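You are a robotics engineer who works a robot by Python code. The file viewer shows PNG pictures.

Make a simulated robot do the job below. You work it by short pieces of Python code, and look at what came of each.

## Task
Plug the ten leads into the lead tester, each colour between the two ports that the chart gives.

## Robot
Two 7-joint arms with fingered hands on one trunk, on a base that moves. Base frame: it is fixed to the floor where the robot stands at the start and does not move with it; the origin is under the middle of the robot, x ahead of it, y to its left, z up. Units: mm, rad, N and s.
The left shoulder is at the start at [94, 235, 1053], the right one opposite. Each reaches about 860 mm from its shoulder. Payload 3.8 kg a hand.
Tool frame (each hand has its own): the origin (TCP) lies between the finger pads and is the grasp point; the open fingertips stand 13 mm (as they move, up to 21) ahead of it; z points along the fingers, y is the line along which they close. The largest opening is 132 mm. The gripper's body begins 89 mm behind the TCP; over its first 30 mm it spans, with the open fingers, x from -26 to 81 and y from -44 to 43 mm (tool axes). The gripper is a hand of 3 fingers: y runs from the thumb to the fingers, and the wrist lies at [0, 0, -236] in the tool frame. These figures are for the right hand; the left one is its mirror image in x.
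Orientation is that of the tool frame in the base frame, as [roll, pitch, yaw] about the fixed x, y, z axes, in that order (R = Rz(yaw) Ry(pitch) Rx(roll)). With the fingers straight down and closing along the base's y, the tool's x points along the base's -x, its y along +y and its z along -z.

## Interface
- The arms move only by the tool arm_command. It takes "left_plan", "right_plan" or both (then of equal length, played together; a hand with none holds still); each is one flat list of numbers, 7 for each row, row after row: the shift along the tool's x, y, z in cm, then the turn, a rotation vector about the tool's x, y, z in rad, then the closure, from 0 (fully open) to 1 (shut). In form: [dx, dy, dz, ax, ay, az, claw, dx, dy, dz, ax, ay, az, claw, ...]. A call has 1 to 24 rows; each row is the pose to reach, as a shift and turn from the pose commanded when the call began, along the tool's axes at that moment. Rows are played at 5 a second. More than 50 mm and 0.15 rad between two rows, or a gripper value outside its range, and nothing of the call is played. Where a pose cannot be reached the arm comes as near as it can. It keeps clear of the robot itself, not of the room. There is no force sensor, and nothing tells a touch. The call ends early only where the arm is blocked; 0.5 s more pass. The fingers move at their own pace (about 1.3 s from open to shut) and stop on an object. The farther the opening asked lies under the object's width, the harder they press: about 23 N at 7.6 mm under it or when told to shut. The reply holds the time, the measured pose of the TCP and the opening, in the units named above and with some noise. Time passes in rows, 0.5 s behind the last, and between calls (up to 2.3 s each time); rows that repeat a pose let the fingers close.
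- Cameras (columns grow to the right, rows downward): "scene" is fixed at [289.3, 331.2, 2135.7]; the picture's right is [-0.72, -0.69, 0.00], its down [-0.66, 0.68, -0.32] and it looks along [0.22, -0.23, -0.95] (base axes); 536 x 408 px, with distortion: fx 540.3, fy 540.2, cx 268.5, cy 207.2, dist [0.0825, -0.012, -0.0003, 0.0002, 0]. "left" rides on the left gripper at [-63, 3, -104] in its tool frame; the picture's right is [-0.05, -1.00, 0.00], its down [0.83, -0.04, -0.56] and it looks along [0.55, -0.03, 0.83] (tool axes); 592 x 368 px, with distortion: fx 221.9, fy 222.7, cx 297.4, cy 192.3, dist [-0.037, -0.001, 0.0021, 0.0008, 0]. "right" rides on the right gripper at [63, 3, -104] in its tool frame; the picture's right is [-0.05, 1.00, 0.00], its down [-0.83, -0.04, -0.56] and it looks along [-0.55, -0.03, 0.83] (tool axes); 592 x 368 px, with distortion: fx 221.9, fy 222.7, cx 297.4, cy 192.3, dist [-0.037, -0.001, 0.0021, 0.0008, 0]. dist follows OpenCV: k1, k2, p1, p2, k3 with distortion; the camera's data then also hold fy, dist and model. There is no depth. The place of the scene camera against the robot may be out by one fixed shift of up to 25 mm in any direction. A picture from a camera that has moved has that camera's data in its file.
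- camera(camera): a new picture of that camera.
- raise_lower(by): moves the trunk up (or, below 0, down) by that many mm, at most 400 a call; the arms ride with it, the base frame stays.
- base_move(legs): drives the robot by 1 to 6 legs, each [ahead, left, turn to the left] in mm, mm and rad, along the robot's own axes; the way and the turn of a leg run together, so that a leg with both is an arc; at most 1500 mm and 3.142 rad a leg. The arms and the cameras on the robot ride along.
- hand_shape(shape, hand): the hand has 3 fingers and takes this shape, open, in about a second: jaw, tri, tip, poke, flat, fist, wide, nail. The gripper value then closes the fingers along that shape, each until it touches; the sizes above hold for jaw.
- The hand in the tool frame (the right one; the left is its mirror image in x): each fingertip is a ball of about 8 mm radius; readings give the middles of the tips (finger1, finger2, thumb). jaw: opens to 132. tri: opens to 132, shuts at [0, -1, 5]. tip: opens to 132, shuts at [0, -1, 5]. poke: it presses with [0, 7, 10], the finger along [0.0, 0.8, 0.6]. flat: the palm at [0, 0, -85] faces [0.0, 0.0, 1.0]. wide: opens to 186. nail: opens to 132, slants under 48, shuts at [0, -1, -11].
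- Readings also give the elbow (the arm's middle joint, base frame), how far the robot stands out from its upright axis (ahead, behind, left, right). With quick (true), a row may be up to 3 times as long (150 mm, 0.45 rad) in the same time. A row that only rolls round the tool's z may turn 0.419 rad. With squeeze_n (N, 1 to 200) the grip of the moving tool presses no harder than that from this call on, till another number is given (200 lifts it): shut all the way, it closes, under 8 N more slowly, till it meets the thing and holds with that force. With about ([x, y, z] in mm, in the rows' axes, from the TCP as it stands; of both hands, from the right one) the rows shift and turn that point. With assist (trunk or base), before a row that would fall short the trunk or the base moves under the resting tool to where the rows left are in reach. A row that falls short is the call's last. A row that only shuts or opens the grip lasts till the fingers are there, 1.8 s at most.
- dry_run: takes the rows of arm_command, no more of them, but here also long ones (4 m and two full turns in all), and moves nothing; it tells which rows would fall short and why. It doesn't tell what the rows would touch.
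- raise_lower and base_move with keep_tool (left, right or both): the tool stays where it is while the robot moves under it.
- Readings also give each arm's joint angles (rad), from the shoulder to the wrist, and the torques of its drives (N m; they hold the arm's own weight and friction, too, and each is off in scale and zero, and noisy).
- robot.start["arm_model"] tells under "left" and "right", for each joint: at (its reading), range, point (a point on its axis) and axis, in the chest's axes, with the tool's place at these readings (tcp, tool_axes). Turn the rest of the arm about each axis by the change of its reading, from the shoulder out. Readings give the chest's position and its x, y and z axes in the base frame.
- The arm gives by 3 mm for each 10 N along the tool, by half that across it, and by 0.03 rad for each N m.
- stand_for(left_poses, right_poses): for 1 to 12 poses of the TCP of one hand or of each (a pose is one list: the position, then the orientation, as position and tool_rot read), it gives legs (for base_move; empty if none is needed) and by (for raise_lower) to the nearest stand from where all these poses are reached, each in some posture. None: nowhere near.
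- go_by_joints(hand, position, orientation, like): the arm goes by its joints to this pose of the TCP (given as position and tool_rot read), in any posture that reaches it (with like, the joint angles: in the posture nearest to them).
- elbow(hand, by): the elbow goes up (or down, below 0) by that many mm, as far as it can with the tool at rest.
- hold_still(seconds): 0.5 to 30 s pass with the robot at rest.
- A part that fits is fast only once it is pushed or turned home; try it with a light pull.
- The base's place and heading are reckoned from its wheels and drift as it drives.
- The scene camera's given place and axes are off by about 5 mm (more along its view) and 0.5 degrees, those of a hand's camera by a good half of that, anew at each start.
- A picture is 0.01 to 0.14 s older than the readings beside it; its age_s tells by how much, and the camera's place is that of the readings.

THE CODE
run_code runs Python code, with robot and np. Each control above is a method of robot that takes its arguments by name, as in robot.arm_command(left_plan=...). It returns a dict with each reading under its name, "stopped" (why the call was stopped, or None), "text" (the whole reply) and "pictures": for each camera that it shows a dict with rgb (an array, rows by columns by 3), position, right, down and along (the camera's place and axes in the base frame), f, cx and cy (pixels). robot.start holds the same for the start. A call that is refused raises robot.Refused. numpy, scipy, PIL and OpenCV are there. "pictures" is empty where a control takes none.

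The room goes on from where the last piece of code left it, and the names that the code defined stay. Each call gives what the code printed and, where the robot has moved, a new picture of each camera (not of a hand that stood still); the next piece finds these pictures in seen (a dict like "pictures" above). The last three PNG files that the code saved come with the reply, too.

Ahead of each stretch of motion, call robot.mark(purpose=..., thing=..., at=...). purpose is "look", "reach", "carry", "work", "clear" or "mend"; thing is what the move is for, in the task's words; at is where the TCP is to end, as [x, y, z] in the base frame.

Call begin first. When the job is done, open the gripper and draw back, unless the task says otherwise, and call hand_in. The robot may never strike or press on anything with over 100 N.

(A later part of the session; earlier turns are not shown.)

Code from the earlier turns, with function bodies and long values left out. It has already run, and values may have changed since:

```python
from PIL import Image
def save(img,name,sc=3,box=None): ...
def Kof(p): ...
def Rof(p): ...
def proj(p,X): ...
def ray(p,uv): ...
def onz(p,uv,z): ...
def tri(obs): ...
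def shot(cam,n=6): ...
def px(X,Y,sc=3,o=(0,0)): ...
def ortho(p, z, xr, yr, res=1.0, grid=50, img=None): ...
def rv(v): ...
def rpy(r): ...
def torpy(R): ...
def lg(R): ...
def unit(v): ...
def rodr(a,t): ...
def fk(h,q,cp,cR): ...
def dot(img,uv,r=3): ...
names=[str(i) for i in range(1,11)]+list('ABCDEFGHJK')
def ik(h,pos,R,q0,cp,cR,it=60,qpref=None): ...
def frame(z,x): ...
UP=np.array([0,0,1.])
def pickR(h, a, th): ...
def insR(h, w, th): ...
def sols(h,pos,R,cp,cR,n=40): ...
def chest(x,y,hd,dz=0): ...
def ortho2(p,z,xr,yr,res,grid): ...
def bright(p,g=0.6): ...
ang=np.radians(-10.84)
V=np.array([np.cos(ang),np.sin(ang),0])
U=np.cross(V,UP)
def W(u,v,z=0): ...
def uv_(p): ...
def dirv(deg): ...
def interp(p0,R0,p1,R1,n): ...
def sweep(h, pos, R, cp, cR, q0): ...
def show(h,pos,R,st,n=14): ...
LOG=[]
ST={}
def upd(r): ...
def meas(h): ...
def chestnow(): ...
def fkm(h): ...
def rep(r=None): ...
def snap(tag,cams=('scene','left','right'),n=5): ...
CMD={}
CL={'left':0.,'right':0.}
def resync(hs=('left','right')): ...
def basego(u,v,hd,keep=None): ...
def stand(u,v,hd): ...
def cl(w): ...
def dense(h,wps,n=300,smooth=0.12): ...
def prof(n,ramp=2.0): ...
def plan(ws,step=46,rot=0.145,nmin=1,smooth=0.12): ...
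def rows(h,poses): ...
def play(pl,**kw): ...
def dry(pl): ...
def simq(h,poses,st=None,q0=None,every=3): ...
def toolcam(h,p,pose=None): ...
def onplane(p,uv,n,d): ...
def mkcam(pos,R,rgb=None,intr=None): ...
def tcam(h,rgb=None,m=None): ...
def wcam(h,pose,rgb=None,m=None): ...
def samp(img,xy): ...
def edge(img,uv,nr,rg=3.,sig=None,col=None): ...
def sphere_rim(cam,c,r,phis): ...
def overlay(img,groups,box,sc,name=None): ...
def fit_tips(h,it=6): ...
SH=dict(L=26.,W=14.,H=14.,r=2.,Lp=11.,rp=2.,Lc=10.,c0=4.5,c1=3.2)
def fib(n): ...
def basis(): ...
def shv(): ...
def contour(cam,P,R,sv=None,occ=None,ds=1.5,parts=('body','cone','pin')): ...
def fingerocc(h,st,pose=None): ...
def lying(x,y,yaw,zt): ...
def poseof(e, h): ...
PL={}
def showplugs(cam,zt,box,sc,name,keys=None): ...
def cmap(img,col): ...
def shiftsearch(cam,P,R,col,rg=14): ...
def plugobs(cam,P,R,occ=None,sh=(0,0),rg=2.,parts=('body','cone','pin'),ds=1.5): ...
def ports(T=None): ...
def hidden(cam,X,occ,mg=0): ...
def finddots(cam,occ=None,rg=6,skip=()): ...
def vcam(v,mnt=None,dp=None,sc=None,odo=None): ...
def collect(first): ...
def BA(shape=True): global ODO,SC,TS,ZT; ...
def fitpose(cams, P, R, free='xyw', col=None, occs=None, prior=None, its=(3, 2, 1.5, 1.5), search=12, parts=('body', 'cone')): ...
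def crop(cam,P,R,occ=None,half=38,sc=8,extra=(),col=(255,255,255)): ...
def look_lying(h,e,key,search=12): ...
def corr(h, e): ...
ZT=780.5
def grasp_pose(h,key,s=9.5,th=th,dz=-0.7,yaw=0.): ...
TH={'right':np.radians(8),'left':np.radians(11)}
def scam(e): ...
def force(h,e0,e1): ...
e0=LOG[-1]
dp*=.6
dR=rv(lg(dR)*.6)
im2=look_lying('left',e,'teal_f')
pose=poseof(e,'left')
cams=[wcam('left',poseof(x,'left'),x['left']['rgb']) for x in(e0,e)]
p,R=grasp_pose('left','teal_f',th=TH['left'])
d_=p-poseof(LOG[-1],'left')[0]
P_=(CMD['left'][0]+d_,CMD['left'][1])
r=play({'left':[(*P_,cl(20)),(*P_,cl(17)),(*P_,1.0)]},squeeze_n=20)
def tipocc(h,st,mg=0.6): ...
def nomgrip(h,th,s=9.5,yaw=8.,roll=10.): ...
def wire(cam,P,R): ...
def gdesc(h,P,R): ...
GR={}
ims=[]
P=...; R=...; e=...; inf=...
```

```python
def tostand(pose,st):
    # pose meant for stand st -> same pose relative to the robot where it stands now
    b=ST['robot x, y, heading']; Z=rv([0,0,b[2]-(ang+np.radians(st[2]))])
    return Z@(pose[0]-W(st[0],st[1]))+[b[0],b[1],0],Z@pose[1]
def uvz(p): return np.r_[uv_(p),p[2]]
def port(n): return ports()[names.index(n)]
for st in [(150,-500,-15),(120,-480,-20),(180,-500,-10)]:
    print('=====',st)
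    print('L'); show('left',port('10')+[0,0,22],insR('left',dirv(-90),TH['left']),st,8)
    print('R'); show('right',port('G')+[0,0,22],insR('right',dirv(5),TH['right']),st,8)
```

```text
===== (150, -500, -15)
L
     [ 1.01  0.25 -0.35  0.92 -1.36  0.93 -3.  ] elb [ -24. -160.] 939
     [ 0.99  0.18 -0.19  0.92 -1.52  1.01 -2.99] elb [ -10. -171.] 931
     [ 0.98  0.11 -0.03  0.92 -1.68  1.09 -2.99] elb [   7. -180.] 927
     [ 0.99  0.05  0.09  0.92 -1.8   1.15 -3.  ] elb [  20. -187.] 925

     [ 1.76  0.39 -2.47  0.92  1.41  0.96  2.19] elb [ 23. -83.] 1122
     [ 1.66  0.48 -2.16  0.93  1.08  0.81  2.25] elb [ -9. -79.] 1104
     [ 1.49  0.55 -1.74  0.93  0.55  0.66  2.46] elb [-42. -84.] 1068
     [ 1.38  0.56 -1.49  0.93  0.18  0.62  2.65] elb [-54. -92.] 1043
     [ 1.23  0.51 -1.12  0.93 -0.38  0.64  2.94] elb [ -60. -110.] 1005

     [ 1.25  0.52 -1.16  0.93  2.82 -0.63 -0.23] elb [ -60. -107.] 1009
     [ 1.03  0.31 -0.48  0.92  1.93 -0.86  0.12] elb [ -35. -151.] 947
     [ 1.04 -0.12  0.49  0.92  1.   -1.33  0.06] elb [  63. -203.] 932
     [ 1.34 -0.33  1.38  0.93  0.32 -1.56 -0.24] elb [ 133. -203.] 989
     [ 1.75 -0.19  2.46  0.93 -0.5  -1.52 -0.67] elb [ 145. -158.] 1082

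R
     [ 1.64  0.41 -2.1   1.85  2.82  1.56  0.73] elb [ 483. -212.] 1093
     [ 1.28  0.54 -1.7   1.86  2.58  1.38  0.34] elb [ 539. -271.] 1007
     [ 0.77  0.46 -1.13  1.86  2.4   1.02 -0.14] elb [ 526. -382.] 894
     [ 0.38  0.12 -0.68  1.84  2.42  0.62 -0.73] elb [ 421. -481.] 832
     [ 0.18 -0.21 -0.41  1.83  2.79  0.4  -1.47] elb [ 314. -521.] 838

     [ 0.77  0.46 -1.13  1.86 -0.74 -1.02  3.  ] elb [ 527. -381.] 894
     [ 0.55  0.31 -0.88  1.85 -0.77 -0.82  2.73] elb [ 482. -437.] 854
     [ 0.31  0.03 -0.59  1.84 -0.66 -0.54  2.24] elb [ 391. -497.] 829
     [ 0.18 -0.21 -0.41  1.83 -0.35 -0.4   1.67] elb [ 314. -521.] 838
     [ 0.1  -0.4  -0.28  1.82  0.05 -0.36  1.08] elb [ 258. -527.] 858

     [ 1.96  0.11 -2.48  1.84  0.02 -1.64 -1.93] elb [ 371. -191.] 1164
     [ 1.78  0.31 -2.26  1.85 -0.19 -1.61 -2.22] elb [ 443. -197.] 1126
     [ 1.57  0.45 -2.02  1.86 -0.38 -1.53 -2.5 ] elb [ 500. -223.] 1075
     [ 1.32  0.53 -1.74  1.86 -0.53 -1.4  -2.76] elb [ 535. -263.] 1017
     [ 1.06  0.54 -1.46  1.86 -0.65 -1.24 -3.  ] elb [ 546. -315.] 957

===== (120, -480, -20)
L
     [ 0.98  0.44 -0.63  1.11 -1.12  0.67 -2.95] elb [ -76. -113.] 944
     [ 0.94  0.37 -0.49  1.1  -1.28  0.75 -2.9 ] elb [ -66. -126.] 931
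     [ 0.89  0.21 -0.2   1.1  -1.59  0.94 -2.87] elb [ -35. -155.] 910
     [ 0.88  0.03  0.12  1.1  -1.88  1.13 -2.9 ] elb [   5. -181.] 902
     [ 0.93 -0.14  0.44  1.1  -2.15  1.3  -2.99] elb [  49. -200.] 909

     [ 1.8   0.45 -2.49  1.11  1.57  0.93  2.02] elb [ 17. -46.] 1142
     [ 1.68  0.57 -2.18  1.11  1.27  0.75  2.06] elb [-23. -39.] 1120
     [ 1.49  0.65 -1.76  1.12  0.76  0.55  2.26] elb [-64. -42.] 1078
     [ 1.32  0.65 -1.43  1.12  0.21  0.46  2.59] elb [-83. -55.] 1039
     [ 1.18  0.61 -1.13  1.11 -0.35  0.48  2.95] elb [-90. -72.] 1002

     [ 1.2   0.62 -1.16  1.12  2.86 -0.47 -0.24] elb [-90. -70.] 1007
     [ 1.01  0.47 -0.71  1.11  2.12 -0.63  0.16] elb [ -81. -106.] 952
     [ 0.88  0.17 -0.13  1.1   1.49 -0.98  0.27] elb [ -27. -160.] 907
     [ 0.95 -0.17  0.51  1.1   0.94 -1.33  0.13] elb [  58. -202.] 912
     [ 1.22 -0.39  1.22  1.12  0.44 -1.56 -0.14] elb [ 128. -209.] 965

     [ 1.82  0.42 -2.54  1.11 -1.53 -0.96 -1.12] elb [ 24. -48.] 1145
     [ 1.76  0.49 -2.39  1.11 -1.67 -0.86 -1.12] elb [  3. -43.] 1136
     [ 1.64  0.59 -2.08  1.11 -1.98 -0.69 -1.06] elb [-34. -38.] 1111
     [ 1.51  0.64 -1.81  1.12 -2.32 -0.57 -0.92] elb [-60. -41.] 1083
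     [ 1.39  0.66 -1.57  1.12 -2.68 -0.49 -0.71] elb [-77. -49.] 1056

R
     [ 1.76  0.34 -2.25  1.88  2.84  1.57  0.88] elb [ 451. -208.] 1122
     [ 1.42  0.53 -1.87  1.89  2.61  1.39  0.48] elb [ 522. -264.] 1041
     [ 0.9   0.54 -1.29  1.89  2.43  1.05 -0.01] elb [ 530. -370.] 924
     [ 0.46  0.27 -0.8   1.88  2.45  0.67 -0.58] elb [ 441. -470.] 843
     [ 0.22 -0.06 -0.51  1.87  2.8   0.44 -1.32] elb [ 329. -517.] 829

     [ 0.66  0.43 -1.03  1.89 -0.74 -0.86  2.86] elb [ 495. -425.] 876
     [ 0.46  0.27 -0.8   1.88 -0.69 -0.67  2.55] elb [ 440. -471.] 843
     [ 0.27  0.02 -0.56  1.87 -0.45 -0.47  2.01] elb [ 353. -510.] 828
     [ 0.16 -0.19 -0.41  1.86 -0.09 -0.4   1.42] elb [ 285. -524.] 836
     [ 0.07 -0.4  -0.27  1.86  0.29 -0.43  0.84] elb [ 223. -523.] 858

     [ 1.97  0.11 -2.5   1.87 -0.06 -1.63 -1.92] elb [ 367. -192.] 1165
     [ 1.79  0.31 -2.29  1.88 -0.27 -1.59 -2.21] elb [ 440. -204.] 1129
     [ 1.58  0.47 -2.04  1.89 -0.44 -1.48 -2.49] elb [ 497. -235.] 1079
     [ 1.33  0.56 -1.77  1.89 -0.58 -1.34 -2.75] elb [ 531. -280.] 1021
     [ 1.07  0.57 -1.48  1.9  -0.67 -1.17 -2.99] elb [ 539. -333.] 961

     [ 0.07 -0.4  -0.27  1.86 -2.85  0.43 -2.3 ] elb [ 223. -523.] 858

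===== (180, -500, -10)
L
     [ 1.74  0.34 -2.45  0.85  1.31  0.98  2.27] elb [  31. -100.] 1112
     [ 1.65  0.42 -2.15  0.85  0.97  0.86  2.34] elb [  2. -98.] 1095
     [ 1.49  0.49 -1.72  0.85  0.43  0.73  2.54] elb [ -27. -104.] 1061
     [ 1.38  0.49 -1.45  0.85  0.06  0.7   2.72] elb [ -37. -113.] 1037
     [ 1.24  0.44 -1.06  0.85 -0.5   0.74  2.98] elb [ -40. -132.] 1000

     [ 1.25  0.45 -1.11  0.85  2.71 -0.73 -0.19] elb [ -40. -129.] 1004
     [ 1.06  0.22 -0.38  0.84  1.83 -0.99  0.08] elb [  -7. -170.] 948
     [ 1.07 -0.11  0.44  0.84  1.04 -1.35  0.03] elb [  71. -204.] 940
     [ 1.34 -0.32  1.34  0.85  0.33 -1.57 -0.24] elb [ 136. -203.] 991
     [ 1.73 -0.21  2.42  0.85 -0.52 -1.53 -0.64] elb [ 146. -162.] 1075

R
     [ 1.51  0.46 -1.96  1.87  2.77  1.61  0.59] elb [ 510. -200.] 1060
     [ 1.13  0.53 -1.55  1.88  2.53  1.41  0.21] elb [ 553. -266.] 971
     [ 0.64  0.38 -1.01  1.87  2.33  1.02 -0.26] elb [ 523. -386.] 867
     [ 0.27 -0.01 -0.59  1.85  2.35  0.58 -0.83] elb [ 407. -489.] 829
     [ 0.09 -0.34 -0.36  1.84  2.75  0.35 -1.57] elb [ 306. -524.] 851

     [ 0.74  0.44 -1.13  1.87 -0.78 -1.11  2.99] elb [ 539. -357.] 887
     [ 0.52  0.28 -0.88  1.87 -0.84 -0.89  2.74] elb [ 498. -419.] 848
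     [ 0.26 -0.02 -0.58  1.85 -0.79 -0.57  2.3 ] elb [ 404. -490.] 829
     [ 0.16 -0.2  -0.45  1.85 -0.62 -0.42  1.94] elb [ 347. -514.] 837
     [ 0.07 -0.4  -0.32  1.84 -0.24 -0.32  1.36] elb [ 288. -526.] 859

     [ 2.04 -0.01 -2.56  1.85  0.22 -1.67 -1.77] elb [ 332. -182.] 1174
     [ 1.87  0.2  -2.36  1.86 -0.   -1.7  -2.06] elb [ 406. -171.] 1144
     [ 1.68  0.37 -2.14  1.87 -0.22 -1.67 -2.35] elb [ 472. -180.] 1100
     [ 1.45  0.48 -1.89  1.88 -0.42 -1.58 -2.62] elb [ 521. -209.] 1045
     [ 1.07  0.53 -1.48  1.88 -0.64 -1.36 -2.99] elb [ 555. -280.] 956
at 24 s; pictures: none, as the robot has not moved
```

```python
def inspose(h,n,G_,deg,off=(0,0,0)):
    # hand pose that puts the plug's front face at the port (+ offset u,v,z), pin straight down, hand pointing along dirv(deg)
    P,R=G_; a=R[:,0]; zt=unit(np.array([0,0,1.])-a*a[2])
    Rw=np.c_[-UP,dirv(deg),np.cross(-UP,dirv(deg))]@np.c_[a,zt,np.cross(a,zt)].T
    return port(n)+off[0]*U+off[1]*V+off[2]*UP-Rw@P,Rw
def nomgrip(h,th,s=9.5,yaw=8.,roll=12.):
    sx=1 if h=='right' else -1
    a=np.array([-sx*np.cos(th),0,np.sin(th)]); u=np.array([-sx*np.sin(th),0,-np.cos(th)]); R=np.c_[a,np.cross(u,a),u]
    R=R@rv([0,0,-sx*np.radians(yaw)])@rv([-sx*np.radians(roll),0,0])
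    c=a*(s+12.5-13-1.3)-u*(7.5+12*np.sin(th))+[0,0.3,-1.5]
    return c+13*R[:,0],R
for h in GR: GR[h]=nomgrip(h,TH[h]); print(gdesc(h,*GR[h]))
def span(pl):
    n=len(next(iter(pl.values()))); out=[]
    for i in range(n):
        E=[]
        for h in('left','right'):
            p,R=pl[h][i][:2] if h in pl else CMD[h]; P,Rg=GR[h]; E.append(p+R@(P-45*Rg[:,0]))
        out.append(np.linalg.norm(E[0]-E[1]))
    return np.round(out)
st=(150,-500,-15)
Lh=tostand(inspose('left','10',GR['left'],-90,(-60,-20,70)),st); Rh=tostand(inspose('right','G',GR['right'],0,(10,-75,70)),st)
print(uvz(Lh[0]),uvz(Rh[0]))
pL,RL=CMD['left']; pR,RR=CMD['right']
for mid in [None,(W(-40,-150,900),pickR('right',dirv(245),np.radians(20))),(W(-20,-140,900),insR('right',dirv(60),np.radians(50))),(W(-20,-140,900),insR('right',dirv(80),np.radians(35)))]:
    pl=plan({'left':[(pL+[0,0,45]-10*V,RL),Lh],'right':([mid] if mid else [])+[Rh]})
    print('---',span(pl)); simq('right',pl['right'],every=2)
simq('left',pl['left'])
```

```text
tilt 7.9 yaw 8.0 roll 11.9 s 9.9 | f2 [-9.89 11.57  8.38] thumb [-18.61 -13.42   3.49] | tip [-30.37  -3.11  12.03]
tilt 12.9 yaw 8.0 roll 11.9 s 9.6 | f2 [ -9.65 -11.16  10.48] thumb [-18.36  13.61   4.55] | tip [28.85 -3.11 15.63]
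[-59.18 102.88 920.32] [-69.7  -46.25 920.44]
--- [287. 270. 254. 240. 229. 218. 208. 199. 190. 182. 175. 168. 162. 156. 150. 147. 146.]
   right 0 [ 2.71  0.16 -2.29  2.18  2.12 -0.27  3.  ] 0.000 [  25. -229. 1384.]
   right 2 [ 2.97 -0.08 -2.42  2.24  2.26  0.06  3.  ] 0.000 [ -44. -313. 1393.]
   right 4 [ 2.97 -0.12 -2.5   2.18  2.25  0.11  3.  ] 0.112 [ -53. -315. 1384.]
   right 6 [ 2.97 -0.18 -2.57  2.1   2.27  0.13  3.  ] 0.220 [ -65. -319. 1372.]
   right 8 [ 2.97 -0.19 -2.57  2.    2.28  0.03  3.  ] 0.339 [ -68. -320. 1369.]
   right 10 [ 2.97 -0.2  -2.57  1.9   2.27 -0.07  3.  ] 0.456 [ -70. -321. 1367.]
   right 12 [ 2.97 -0.21 -2.57  1.8   2.24 -0.17  3.  ] 0.570 [ -71. -321. 1365.]
   right 14 [ 2.97 -0.22 -2.57  1.71  2.21 -0.27  3.  ] 0.678 [ -74. -323. 1363.]
   right 16 [ 2.97 -0.23 -2.57  1.67  2.19 -0.31  3.  ] 0.719 [ -75. -323. 1361.]
--- [288. 275. 261. 250. 241. 232. 224. 214. 204. 195. 187. 179. 173. 167. 162. 158. 154. 151. 148. 146. 146.]
   right 0 [ 2.63  0.23 -2.25  2.16  2.09 -0.38  2.96] 0.000 [  48. -207. 1375.]
   right 2 [ 2.48  0.36 -2.14  2.05  2.13 -0.68  2.59] 0.000 [  94. -170. 1351.]
   right 4 [ 2.39  0.4  -2.07  1.93  2.18 -0.93  2.22] 0.000 [ 112. -154. 1331.]
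   right 6 [ 2.37  0.42 -2.05  1.88  2.15 -1.03  2.03] 0.000 [ 117. -152. 1329.]
   right 8 [ 2.47  0.46 -2.12  2.02  1.97 -0.83  2.21] 0.000 [ 125. -167. 1357.]
   right 10 [ 2.63  0.41 -2.27  2.19  1.52 -0.53  2.78] 0.000 [ 103. -200. 1393.]
   right 12 [ 2.03  0.7  -1.76  2.35  0.94 -1.25  3.  ] 0.000 [ 229. -122. 1251.]
   right 14 [ 1.62  0.7  -1.54  2.43  0.49 -1.61  2.98] 0.000 [ 265. -122. 1128.]
   right 16 [ 1.41  0.66 -1.56  2.42  0.02 -1.71  3.  ] 0.000 [ 273. -140. 1062.]
   right 18 [ 1.21  0.61 -1.56  2.31 -0.44 -1.7   3.  ] 0.000 [ 278. -172.  998.]
   right 20 [ 1.11  0.58 -1.53  2.25 -0.62 -1.65  3.  ] 0.000 [ 279. -191.  970.]
--- [288. 274. 260. 251. 243. 235. 228. 221. 210. 198. 187. 176. 167. 158. 151. 147. 146.]
   right 0 [ 2.7   0.18 -2.3   2.19  2.09 -0.26  3.  ] 0.000 [  30. -226. 1384.]
   right 2 [ 2.96 -0.07 -2.53  2.31  2.11  0.27  2.91] 0.000 [ -41. -310. 1393.]
   right 4 [ 2.79  0.16 -2.56  2.44  2.86  0.45  1.75] 0.000 [  28. -245. 1402.]
   right 6 [ 2.53  0.54 -2.57  2.47  2.86  0.57  1.13] 0.050 [ 157. -175. 1374.]
   right 8 [ 2.4   0.66 -2.57  2.51  2.86  0.8   0.86] 0.019 [ 205. -157. 1344.]
   right 10 [ 2.29  0.53 -2.57  2.51  2.86  1.22  0.93] 0.027 [ 171. -135. 1305.]
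   right 12 [ 0.95  0.89 -1.27  2.5   2.86  1.38 -0.41] 0.147 [ 362. -189. 1054.]
   right 14 [ 0.91  0.62 -1.33  2.33  2.57  1.48 -0.36] 0.000 [ 306. -235.  937.]
   right 16 [ 0.89  0.55 -1.34  2.25  2.44  1.51 -0.32] 0.000 [ 288. -238.  924.]
--- [289. 277. 265. 257. 251. 245. 241. 237. 233. 228. 221. 210. 199. 188. 177. 168. 159. 152. 147. 146.]
   right 0 [ 2.7   0.18 -2.3   2.19  2.08 -0.26  3.  ] 0.000 [  30. -226. 1384.]
   right 2 [ 2.97 -0.1  -2.55  2.32  2.09  0.34  2.92] 0.000 [ -46. -312. 1389.]
   right 4 [ 2.73  0.21 -2.56  2.45  2.79  0.47  1.73] 0.000 [  45. -227. 1395.]
   right 6 [ 2.48  0.56 -2.57  2.5   2.8   0.59  1.11] 0.000 [ 168. -166. 1362.]
   right 8 [ 2.28  0.87 -2.55  2.46  2.48  0.51  0.86] 0.000 [ 278. -160. 1317.]
   right 10 [ 2.14  1.02 -2.49  2.41  2.22  0.52  0.82] 0.000 [ 329. -168. 1282.]
   right 12 [ 2.07  0.91 -2.49  2.45  2.42  0.89  0.66] 0.000 [ 304. -148. 1261.]
   right 14 [ 1.93  0.76 -2.35  2.47  2.64  1.32  0.55] 0.000 [ 268. -124. 1214.]
   right 16 [ 1.79  0.6  -2.18  2.39  2.81  1.69  0.5 ] 0.000 [ 227. -111. 1158.]
   right 18 [ 1.66  0.48 -2.02  2.26  2.86  1.9   0.42] 0.000 [ 203. -114. 1106.]
   right 19 [ 1.65  0.47 -2.01  2.24  2.86  1.92  0.42] 0.000 [ 198. -115. 1102.]
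   left 0 [ 1.54  0.72 -1.42  1.39  1.24 -1.28 -0.09] 0.000 [-399. -130. 1111.]
   left 3 [ 1.56  0.79 -1.31  1.43  1.4  -1.3  -0.06] 0.000 [-417. -134. 1127.]
   left 6 [ 1.49  0.8  -1.17  1.35  1.6  -1.23 -0.04] 0.000 [-428. -141. 1112.]
   left 9 [ 1.39  0.81 -1.05  1.3   1.78 -1.14 -0.  ] 0.000 [-439. -151. 1089.]
   left 12 [ 1.27  0.8  -0.93  1.29  1.94 -1.02  0.06] 0.000 [-448. -166. 1060.]
   left 15 [ 1.14  0.77 -0.82  1.33  2.07 -0.86  0.12] 0.000 [-452. -185. 1023.]
   left 18 [ 1.01  0.71 -0.73  1.38  2.16 -0.69  0.17] 0.000 [-448. -205.  987.]
   left 19 [ 1.    0.7  -0.72  1.39  2.16 -0.68  0.18] 0.000 [-447. -207.  984.]
at 24 s; pictures: none, as the robot has not moved
```

```python
def withcmd(cmd,fn):
    old=dict(CMD); CMD.update(cmd)
    try: return fn()
    finally: CMD.update(old)
midR=(W(-30,-120,905),pickR('right',dirv(235),np.radians(20)))
midL=(W(-150,85,890),pickR('left',dirv(-10),np.radians(35)))
pl=plan({'left':[(pL+[0,0,45]-10*V,RL),midL],'right':[midR]}); print(span(pl)); q=simq('right',pl['right']); ql=simq('left',pl['left'])
sw=sweep('right',*midR,*chestnow(),q)
for qq,e_ in sw: print(qq,uvz(e_).round())
pl2=withcmd({'left':midL,'right':midR},lambda:plan({'left':[Lh],'right':[Rh]})); print(span(pl2))
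qq=min(sw,key=lambda s:abs(s[1][2]-1090))[0]; simq('right',pl2['right'],q0=qq,every=2); simq('left',pl2['left'],q0=ql)
```

```text
[286. 266. 249. 234. 221. 208. 201. 199.]
   right 0 [ 2.63  0.23 -2.25  2.15  2.09 -0.38  2.96] 0.000 [  49. -206. 1375.]
   right 3 [ 2.4   0.43 -2.11  1.95  2.19 -0.84  2.39] 0.000 [ 120. -155. 1337.]
   right 6 [ 2.31  0.45 -2.05  1.73  2.24 -1.16  1.95] 0.000 [ 131. -141. 1311.]
   right 7 [ 2.3   0.44 -2.05  1.71  2.24 -1.18  1.92] 0.000 [ 131. -140. 1310.]
   left 0 [ 1.55  0.73 -1.42  1.41  1.24 -1.29 -0.09] 0.000 [-400. -130. 1114.]
   left 3 [ 1.61  0.83 -1.43  1.68  1.11 -1.26 -0.1 ] 0.000 [-425. -136. 1145.]
   left 6 [ 1.62  0.91 -1.46  1.88  0.88 -1.15 -0.2 ] 0.000 [-445. -145. 1156.]
   left 7 [ 1.62  0.92 -1.46  1.89  0.87 -1.14 -0.21] 0.000 [-447. -146. 1156.]
[ 2.62  0.17 -2.48  1.7   2.84 -0.92  1.48] [  35. -204. 1362.]
[ 2.55  0.24 -2.38  1.7   2.68 -0.96  1.61] [  59. -187. 1356.]
[ 2.48  0.32 -2.28  1.7   2.52 -1.02  1.73] [  84. -170. 1346.]
[ 2.4   0.38 -2.17  1.71  2.38 -1.09  1.83] [ 108. -155. 1330.]
[ 2.3   0.44 -2.05  1.71  2.24 -1.18  1.92] [ 131. -140. 1310.]
[ 2.2   0.49 -1.92  1.71  2.12 -1.29  2.  ] [ 152. -128. 1285.]
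[ 2.09  0.53 -1.78  1.71  2.01 -1.4   2.06] [ 170. -118. 1256.]
[ 1.97  0.54 -1.64  1.72  1.91 -1.52  2.11] [ 184. -112. 1223.]
[ 1.85  0.54 -1.49  1.72  1.81 -1.65  2.15] [ 194. -108. 1188.]
[ 1.73  0.52 -1.35  1.71  1.71 -1.78  2.18] [ 200. -109. 1152.]
[ 1.62  0.49 -1.21  1.71  1.62 -1.91  2.19] [ 200. -112. 1116.]
[196. 188. 178. 170. 162. 155. 150. 146. 142. 140. 139. 139. 139. 140. 141. 143. 144. 146. 146.]
   right 0 [ 1.62  0.5  -1.2   1.73  1.6  -1.9   2.2 ] 0.000 [ 203. -113. 1116.]
   right 2 [ 1.6   0.56 -1.19  1.88  1.49 -1.82  2.31] 0.000 [ 224. -115. 1119.]
   right 4 [ 1.58  0.63 -1.18  2.04  1.32 -1.73  2.43] 0.000 [ 246. -119. 1119.]
   right 6 [ 1.55  0.67 -1.2   2.19  1.11 -1.68  2.57] 0.000 [ 262. -123. 1114.]
   right 8 [ 1.51  0.7  -1.25  2.31  0.86 -1.66  2.71] 0.000 [ 273. -129. 1103.]
   right 10 [ 1.46  0.7  -1.33  2.39  0.55 -1.67  2.83] 0.000 [ 279. -135. 1086.]
   right 12 [ 1.4   0.68 -1.43  2.41  0.22 -1.7   2.93] 0.000 [ 279. -142. 1064.]
   right 14 [ 1.33  0.64 -1.53  2.39 -0.12 -1.72  3.  ] 0.000 [ 277. -151. 1036.]
   right 16 [ 1.18  0.6  -1.54  2.3  -0.48 -1.69  3.  ] 0.000 [ 279. -177.  990.]
   right 18 [ 1.11  0.58 -1.53  2.25 -0.62 -1.65  3.  ] 0.000 [ 279. -191.  970.]
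   left 0 [ 1.62  0.92 -1.45  1.88  0.9  -1.13 -0.2 ] 0.000 [-447. -146. 1156.]
   left 3 [ 1.58  0.92 -1.34  1.74  1.21 -1.03 -0.19] 0.000 [-451. -149. 1149.]
   left 6 [ 1.51  0.91 -1.22  1.58  1.53 -0.97 -0.19] 0.000 [-455. -152. 1130.]
   left 9 [ 1.4   0.88 -1.1   1.46  1.81 -0.91 -0.16] 0.000 [-457. -159. 1101.]
   left 12 [ 1.27  0.84 -0.98  1.38  2.03 -0.84 -0.08] 0.000 [-458. -170. 1065.]
   left 15 [ 1.14  0.79 -0.88  1.37  2.21 -0.72  0.03] 0.000 [-457. -187. 1025.]
   left 18 [ 1.05  0.75 -0.83  1.39  2.29 -0.62  0.11] 0.000 [-454. -200. 1000.]
at 24 s; pictures: none, as the robot has not moved
```

```python
Rh=tostand(inspose('right','G',GR['right'],0,(10,-45,70)),st)
robot.mark(purpose='carry',thing='teal lead',at=port('10').tolist())
dry(pl); r=play(pl); rep(r)
r=upd(robot.elbow(hand='right',by=-180)); rep(r)
pl2=plan({'left':[Lh],'right':[Rh]}); print(span(pl2)); ok=dry(pl2); simq('right',pl2['right'])
print(ST['left_fingertips'],ST['right_fingertips'])
e=snap('teal_mid')
```

```text
dry 8 rows: every row is in reach
left rows 8 err [-0.5 -0.1  0.6] [-1. -1.  1.]
right rows 8 err [-0.   0.6  0.4] [-0.  1.  2.]
stopped: None t 25.7
left uvz [-149.8   84.5  890.6] w 10.1 q [ 1.62  0.92 -1.46  1.9   0.87 -1.14 -0.21] elb [-446. -149. 1156.]
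right uvz [ -30.6 -120.1  905.4] w 0.0 q [ 2.3   0.45 -2.05  1.71  2.24 -1.19  1.92] elb [ 131. -140. 1310.]
base uv [ -63. -481.] hd 0.2 chest [148.5, 33.4, 1156.6] out [592.0, 280.0, 454.0, 301.0]
stopped: None t 27.2
left uvz [-151.2   81.9  890.1] w 10.1 q [ 1.62  0.92 -1.46  1.9   0.87 -1.15 -0.21] elb [-450. -147. 1154.]
right uvz [ -30.3 -120.   905.1] w 0.0 q [ 1.7   0.52 -1.3   1.71  1.69 -1.83  2.18] elb [ 199. -111. 1143.]
base uv [ -63. -481.] hd 0.2 chest [149.0, 33.2, 1156.3] out [592.0, 280.0, 454.0, 325.0]
[196. 186. 175. 164. 155. 147. 139. 133. 128. 124. 121. 119. 118. 118. 118. 118. 118. 119. 119.]
dry 19 rows: every row is in reach
   right 0 [ 1.7   0.53 -1.3   1.74  1.67 -1.81  2.2 ] 0.000 [ 204. -109. 1141.]
   right 3 [ 1.69  0.62 -1.28  1.95  1.46 -1.67  2.37] 0.000 [ 235. -113. 1148.]
   right 6 [ 1.65  0.7  -1.3   2.15  1.16 -1.57  2.59] 0.000 [ 260. -119. 1145.]
   right 9 [ 1.59  0.72 -1.37  2.3   0.75 -1.56  2.81] 0.000 [ 274. -124. 1126.]
   right 12 [ 1.5   0.7  -1.49  2.35  0.27 -1.61  2.99] 0.000 [ 275. -131. 1092.]
   right 15 [ 1.28  0.63 -1.51  2.28 -0.26 -1.64  3.  ] 0.000 [ 278. -158. 1020.]
   right 18 [ 1.12  0.58 -1.46  2.17 -0.57 -1.57  3.  ] 0.000 [ 277. -187.  973.]
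[[-12.3, 3.0, 0.5], [11.3, 11.0, 5.2], [0.1, -5.0, -1.1]] [[12.0, 2.3, 3.9], [-11.7, 1.7, 3.7], [-0.5, -2.9, 3.2]]
at 28 s; pictures: scene, right, left
```

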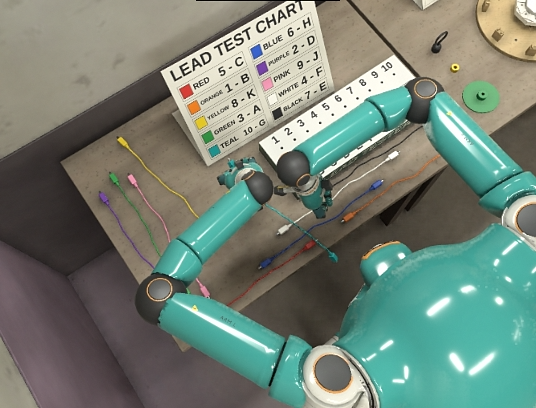

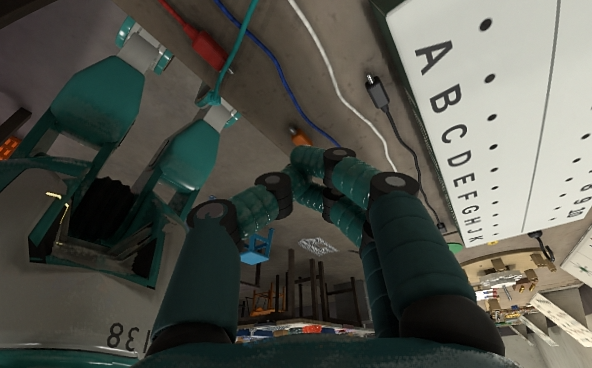

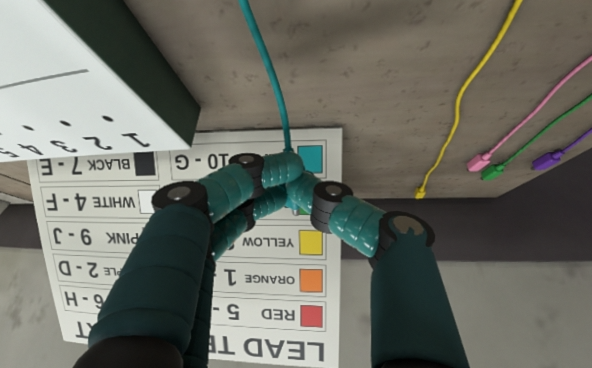

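```python
e=LOG[-1]
save(e['left']['rgb'],'a.png',10,(220,125,380,235)); save(e['right']['rgb'],'b.png',8,(150,0,330,170)); save(e['scene']['rgb'],'c.png',8,(210,140,390,290))
```

```text
at 28 s; pictures: a.png, b.png, c.png
```

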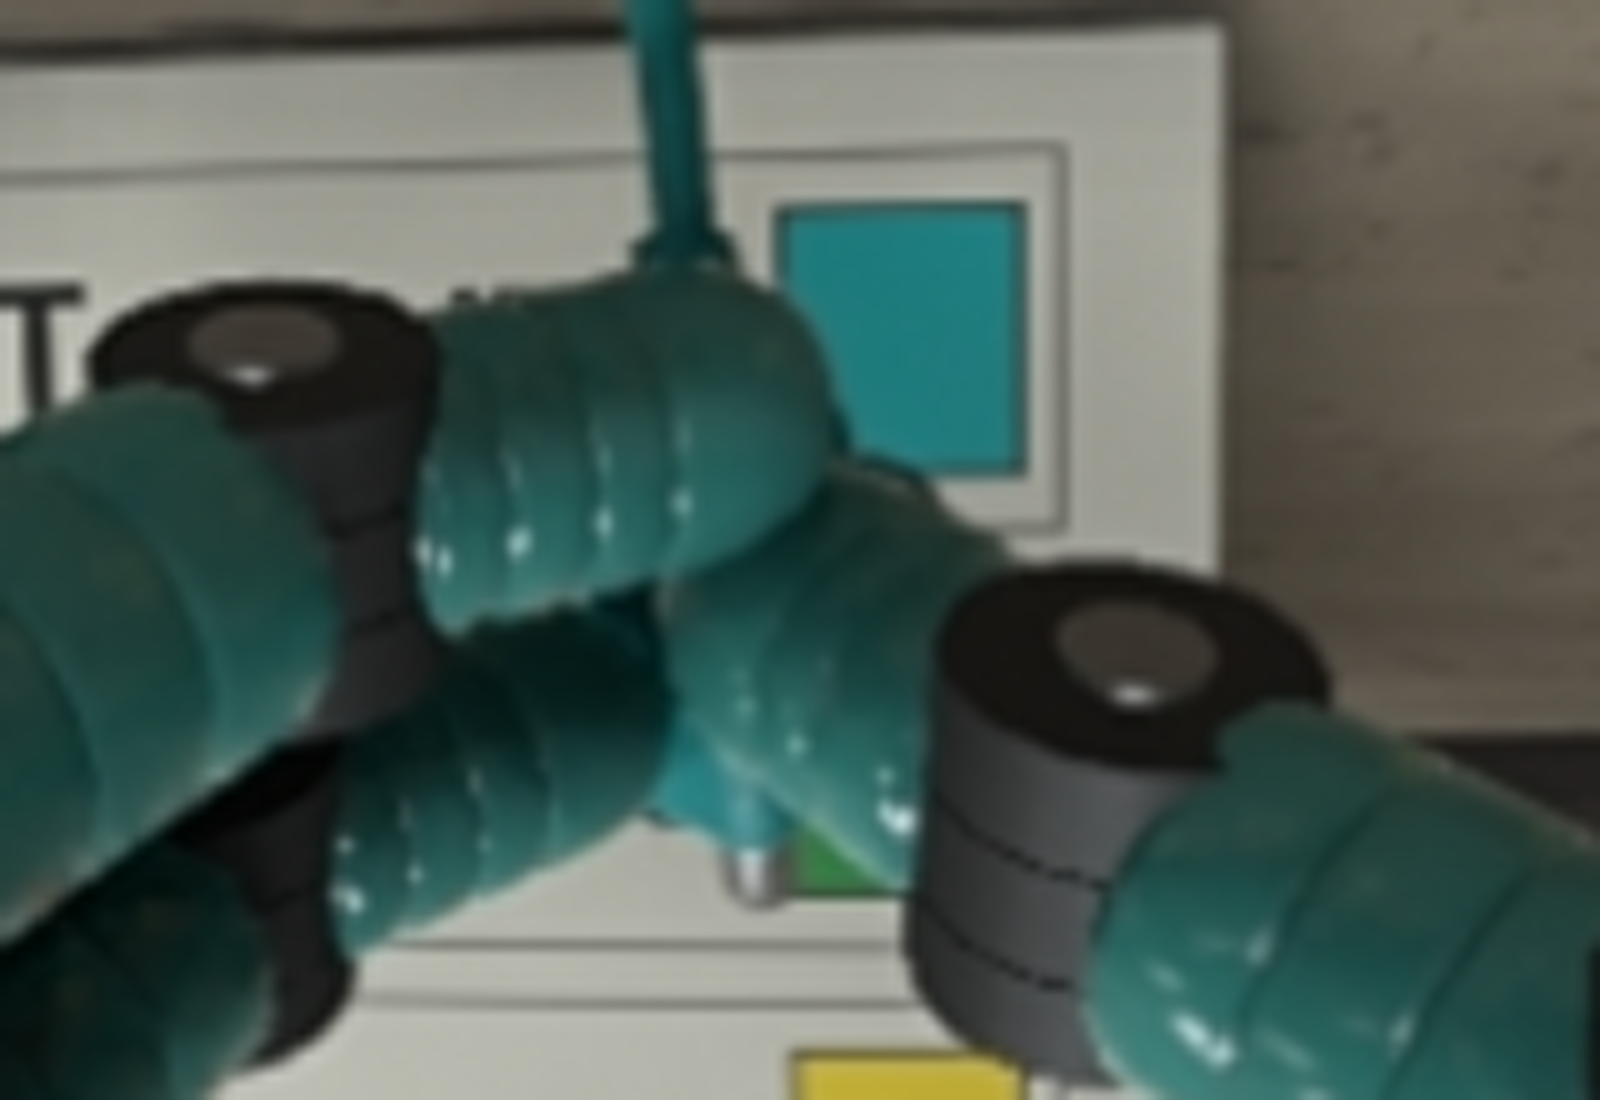

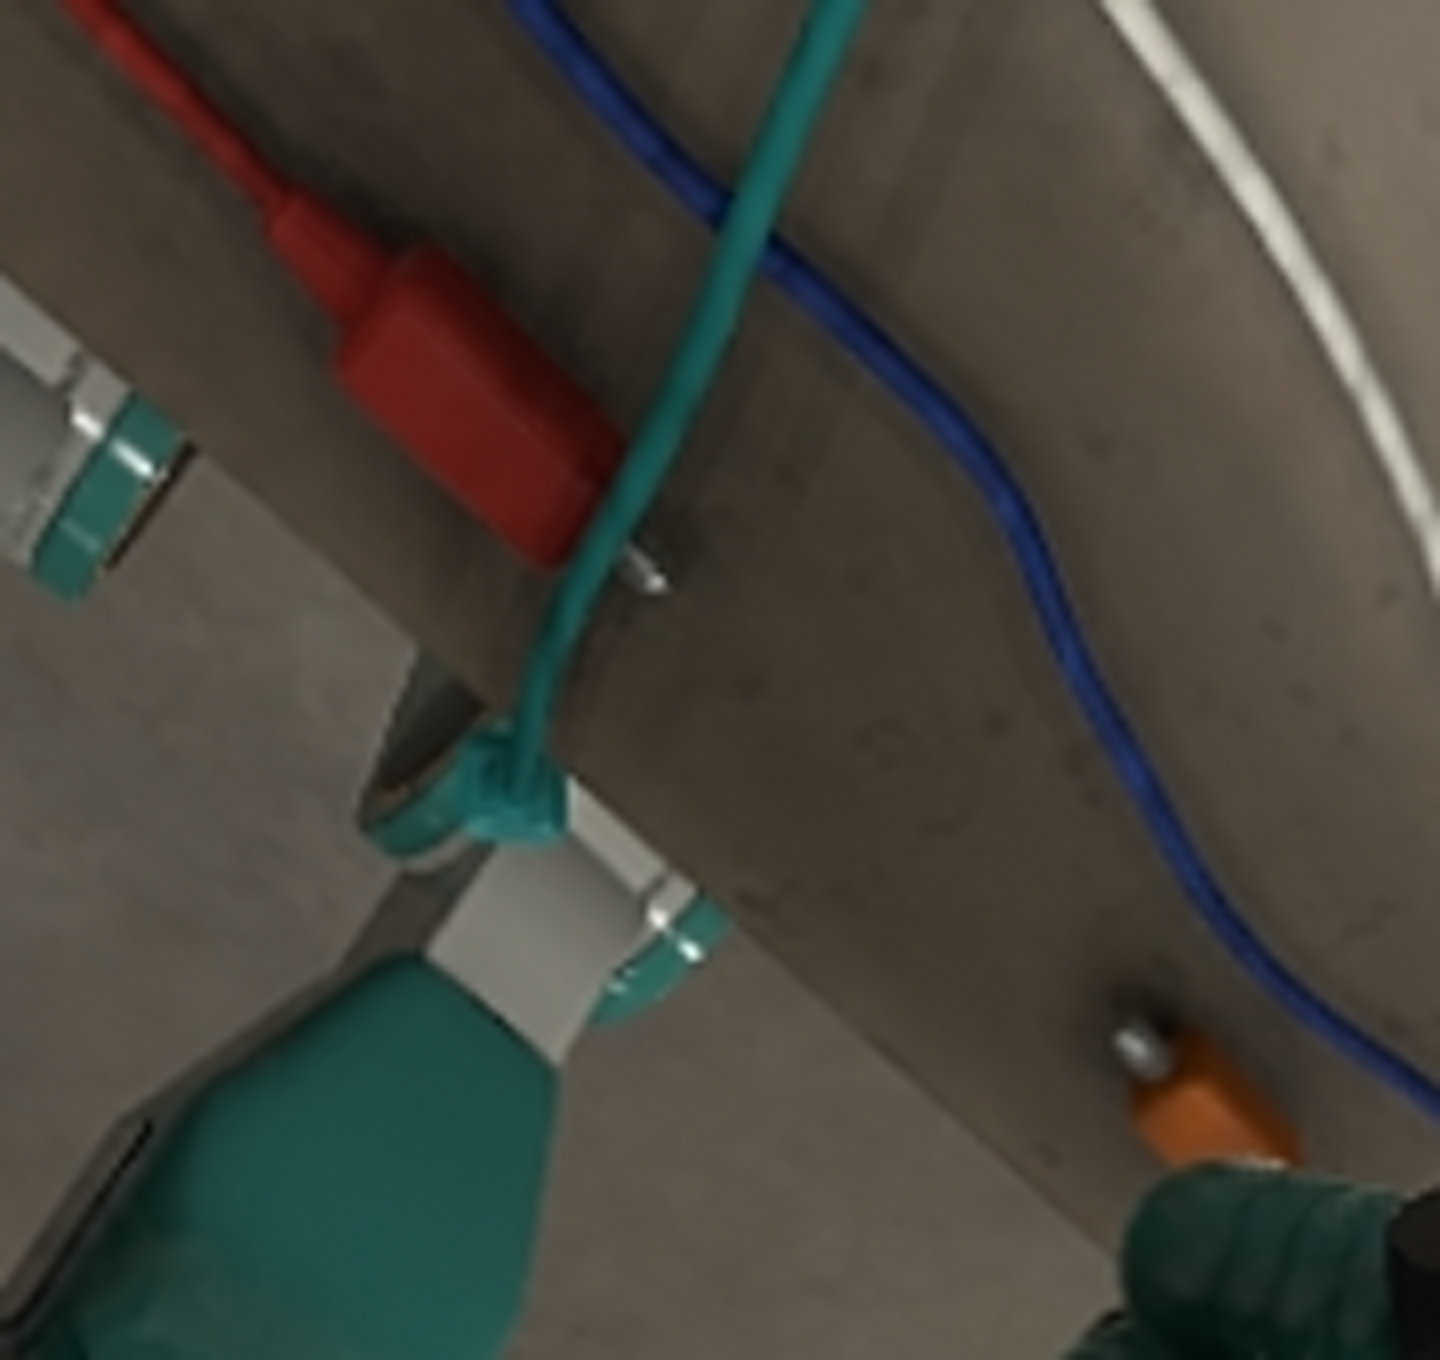

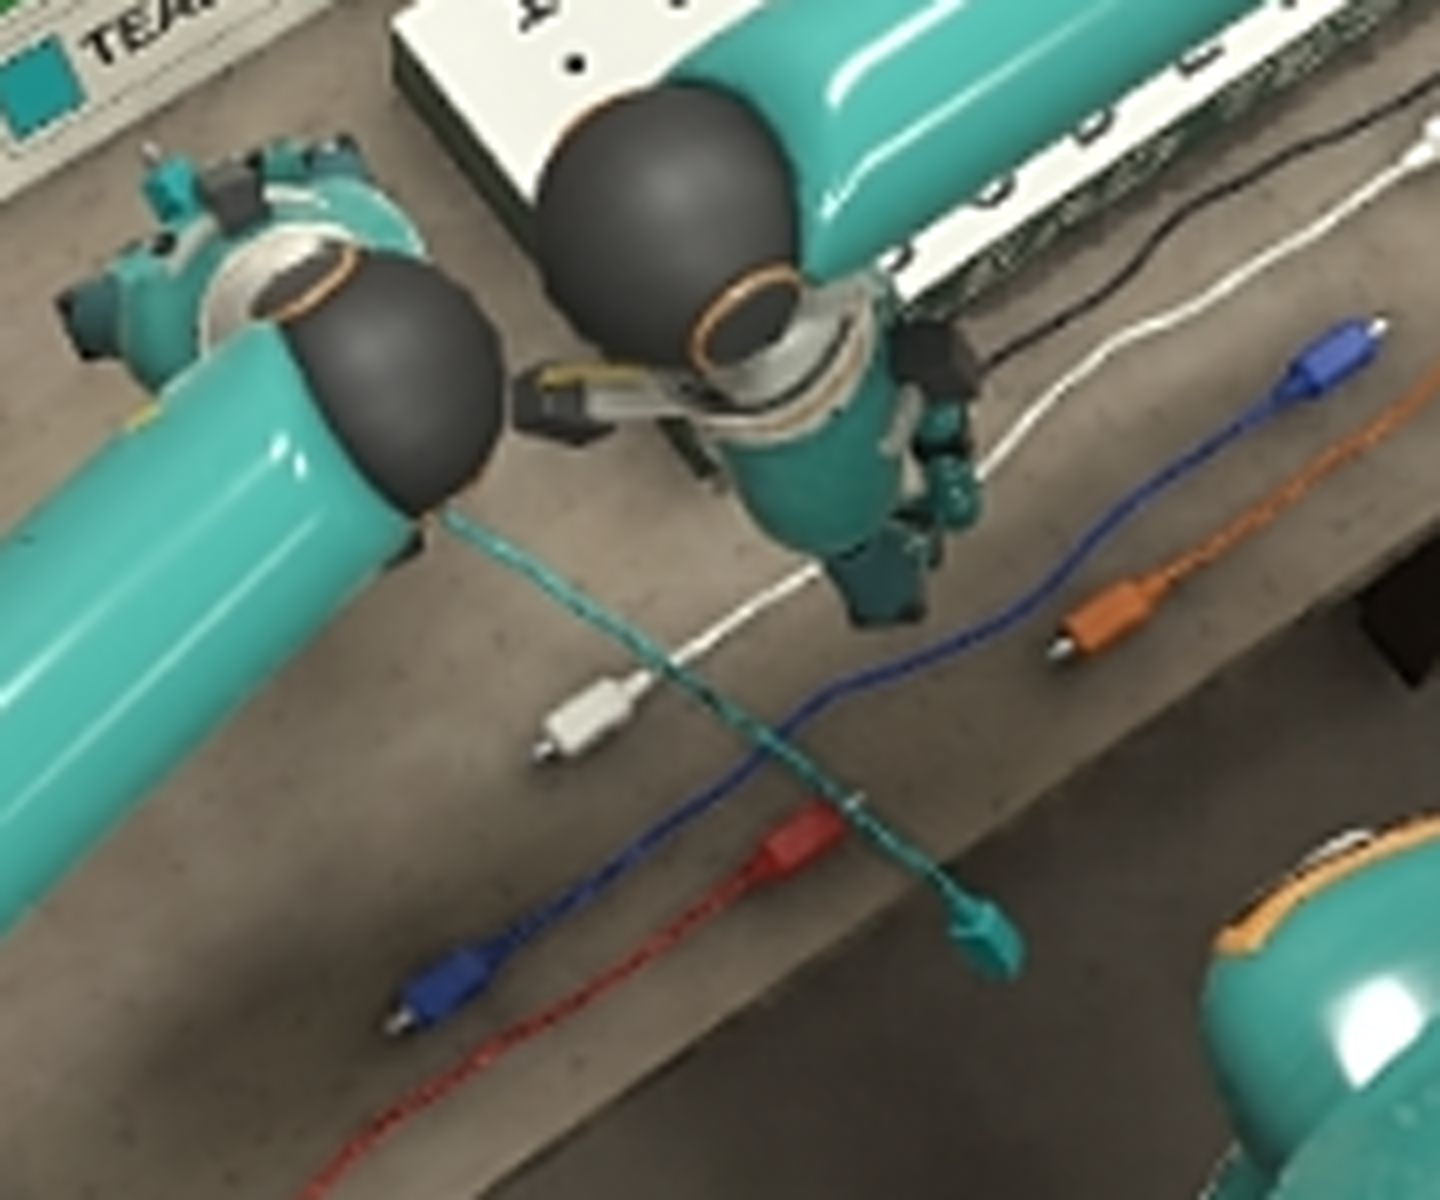

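```python
p=W(-195,100,807); R=pickR('left',dirv(15),np.radians(10))
robot.mark(purpose='mend',thing='teal lead',at=p.tolist())
pl=plan({'left':[(p,R)]},step=40); n=len(pl['left']); pl['left']+=[(p,R,cl(40))]
r=play(pl); rep(r); print(ST['left_fingertips'])
e=snap('teal_down'); save(e['left']['rgb'],'a.png',8,(200,100,400,235))
```

```text
left rows 8 err [-0.2 -0.4  0.3] [-2.  1. -6.]
stopped: None t 30.2
left uvz [-194.6   99.9  807.3] w 41.5 q [ 1.55  0.74 -1.41  1.36  1.32 -1.26 -0.31] elb [-402. -131. 1114.]
right uvz [ -30.6 -120.1  905.2] w 0.0 q [ 1.7   0.52 -1.31  1.71  1.69 -1.82  2.18] elb [ 200. -111. 1143.]
base uv [ -63. -481.] hd 0.2 chest [148.8, 33.4, 1156.4] out [616.0, 280.0, 414.0, 325.0]
[[-12.2, 27.8, 4.8], [11.8, 28.1, 5.4], [0.2, -29.8, 3.5]]
at 31 s; pictures: scene, left, a.png
```

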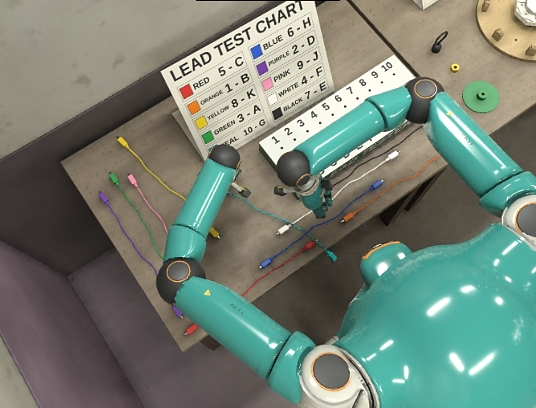

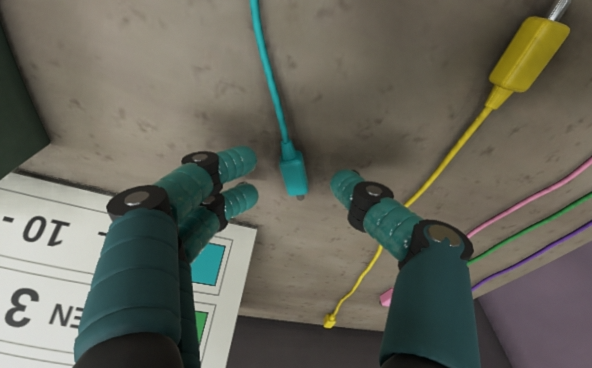

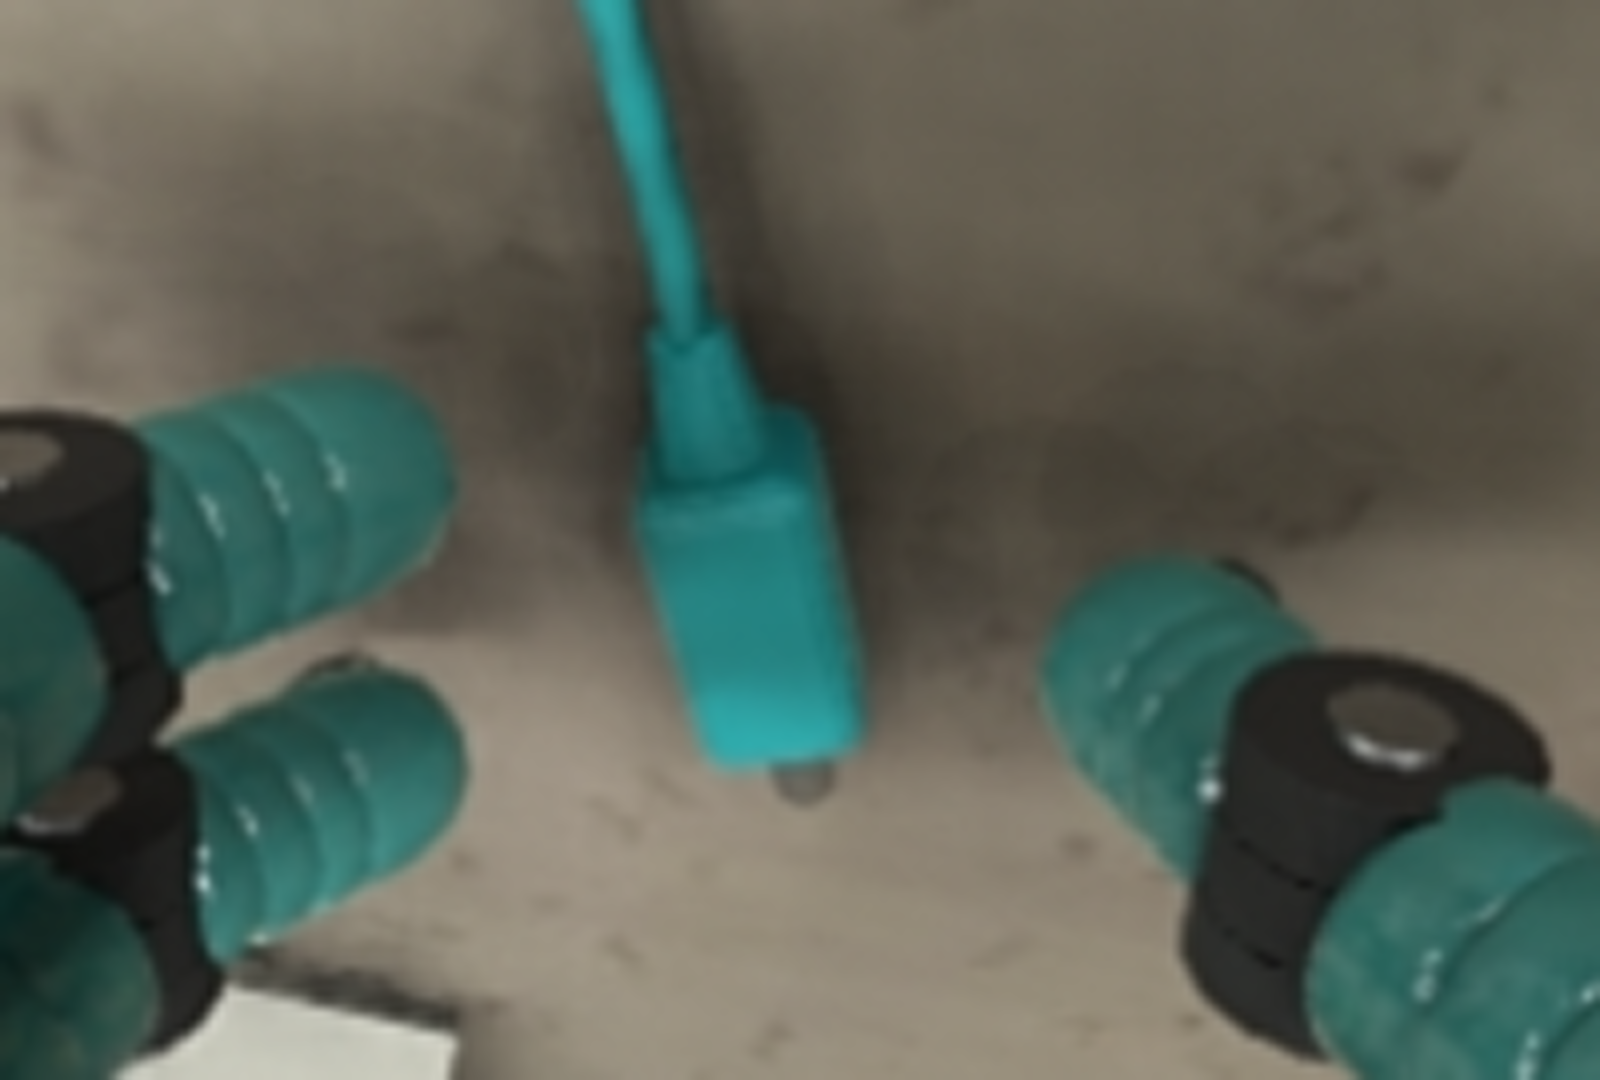

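```python
robot.mark(purpose='mend',thing='teal lead, near plug',at=CMD['right'][0].tolist())
r=upd(robot.hand_shape(shape='nail',hand='right')); CL['right']=0.; print(r['text'])
r=play({'right':[(*CMD['right'],cl(24))]}); print(ST['right_width'],ST['right_fingertips'])
e=snap('nail24',('right','scene')); save(e['right']['rgb'],'a.png',6,(150,110,450,300))
```

```text
time: 31.8
left_position: [739.5, 57.3, 807.4]
left_tool_rot: [3.14, -0.173, 0.067]
left_width: 41.5
left_shape: jaw
left_fingertips: [[-12.2, 27.8, 4.8], [11.8, 28.1, 5.4], [0.2, -29.8, 3.5]]
left_joint angles: [1.555, 0.738, -1.412, 1.36, 1.319, -1.264, -0.312]
left_joint torques: [16.64, 5.41, 6.74, -0.1, -0.15, 0.01, -0.1]
left_elbow: [551.4, 304.4, 1114.4]
right_position: [492.6, -62.4, 905.3]
right_tool_rot: [3.139, 0.352, 0.774]
right_width: 131.7
right_shape: nail
right_fingertips: [[11.5, 68.0, 7.7], [-12.0, 66.8, 8.2], [-0.2, -70.1, 6.5]]
right_joint angles: [1.702, 0.517, -1.307, 1.712, 1.688, -1.822, 2.178]
right_joint torques: [10.88, 2.71, 6.02, 0.55, 0.11, -0.26, -0.01]
right_elbow: [457.7, -290.6, 1142.9]
trunk travel left (down, up): [-450.0, 31.0]
robot x, y, heading: [144.1, 37.2, -0.185]
stands out: [616.0, 280.0, 415.0, 325.0]
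chest position: [148.8, 33.4, 1156.4]
chest axes: [[0.9488, -0.1794, -0.2599], [0.1858, 0.9826, 0.0], [0.2554, -0.0483, 0.9656]]
right rows 1 err [-0.   0.6  0.3] [-4.  0.  4.]
23.4 [[12.1, 18.9, -10.9], [-11.4, 18.4, -10.1], [0.0, -20.2, -12.1]]
at 34 s; pictures: scene, right, a.png
```

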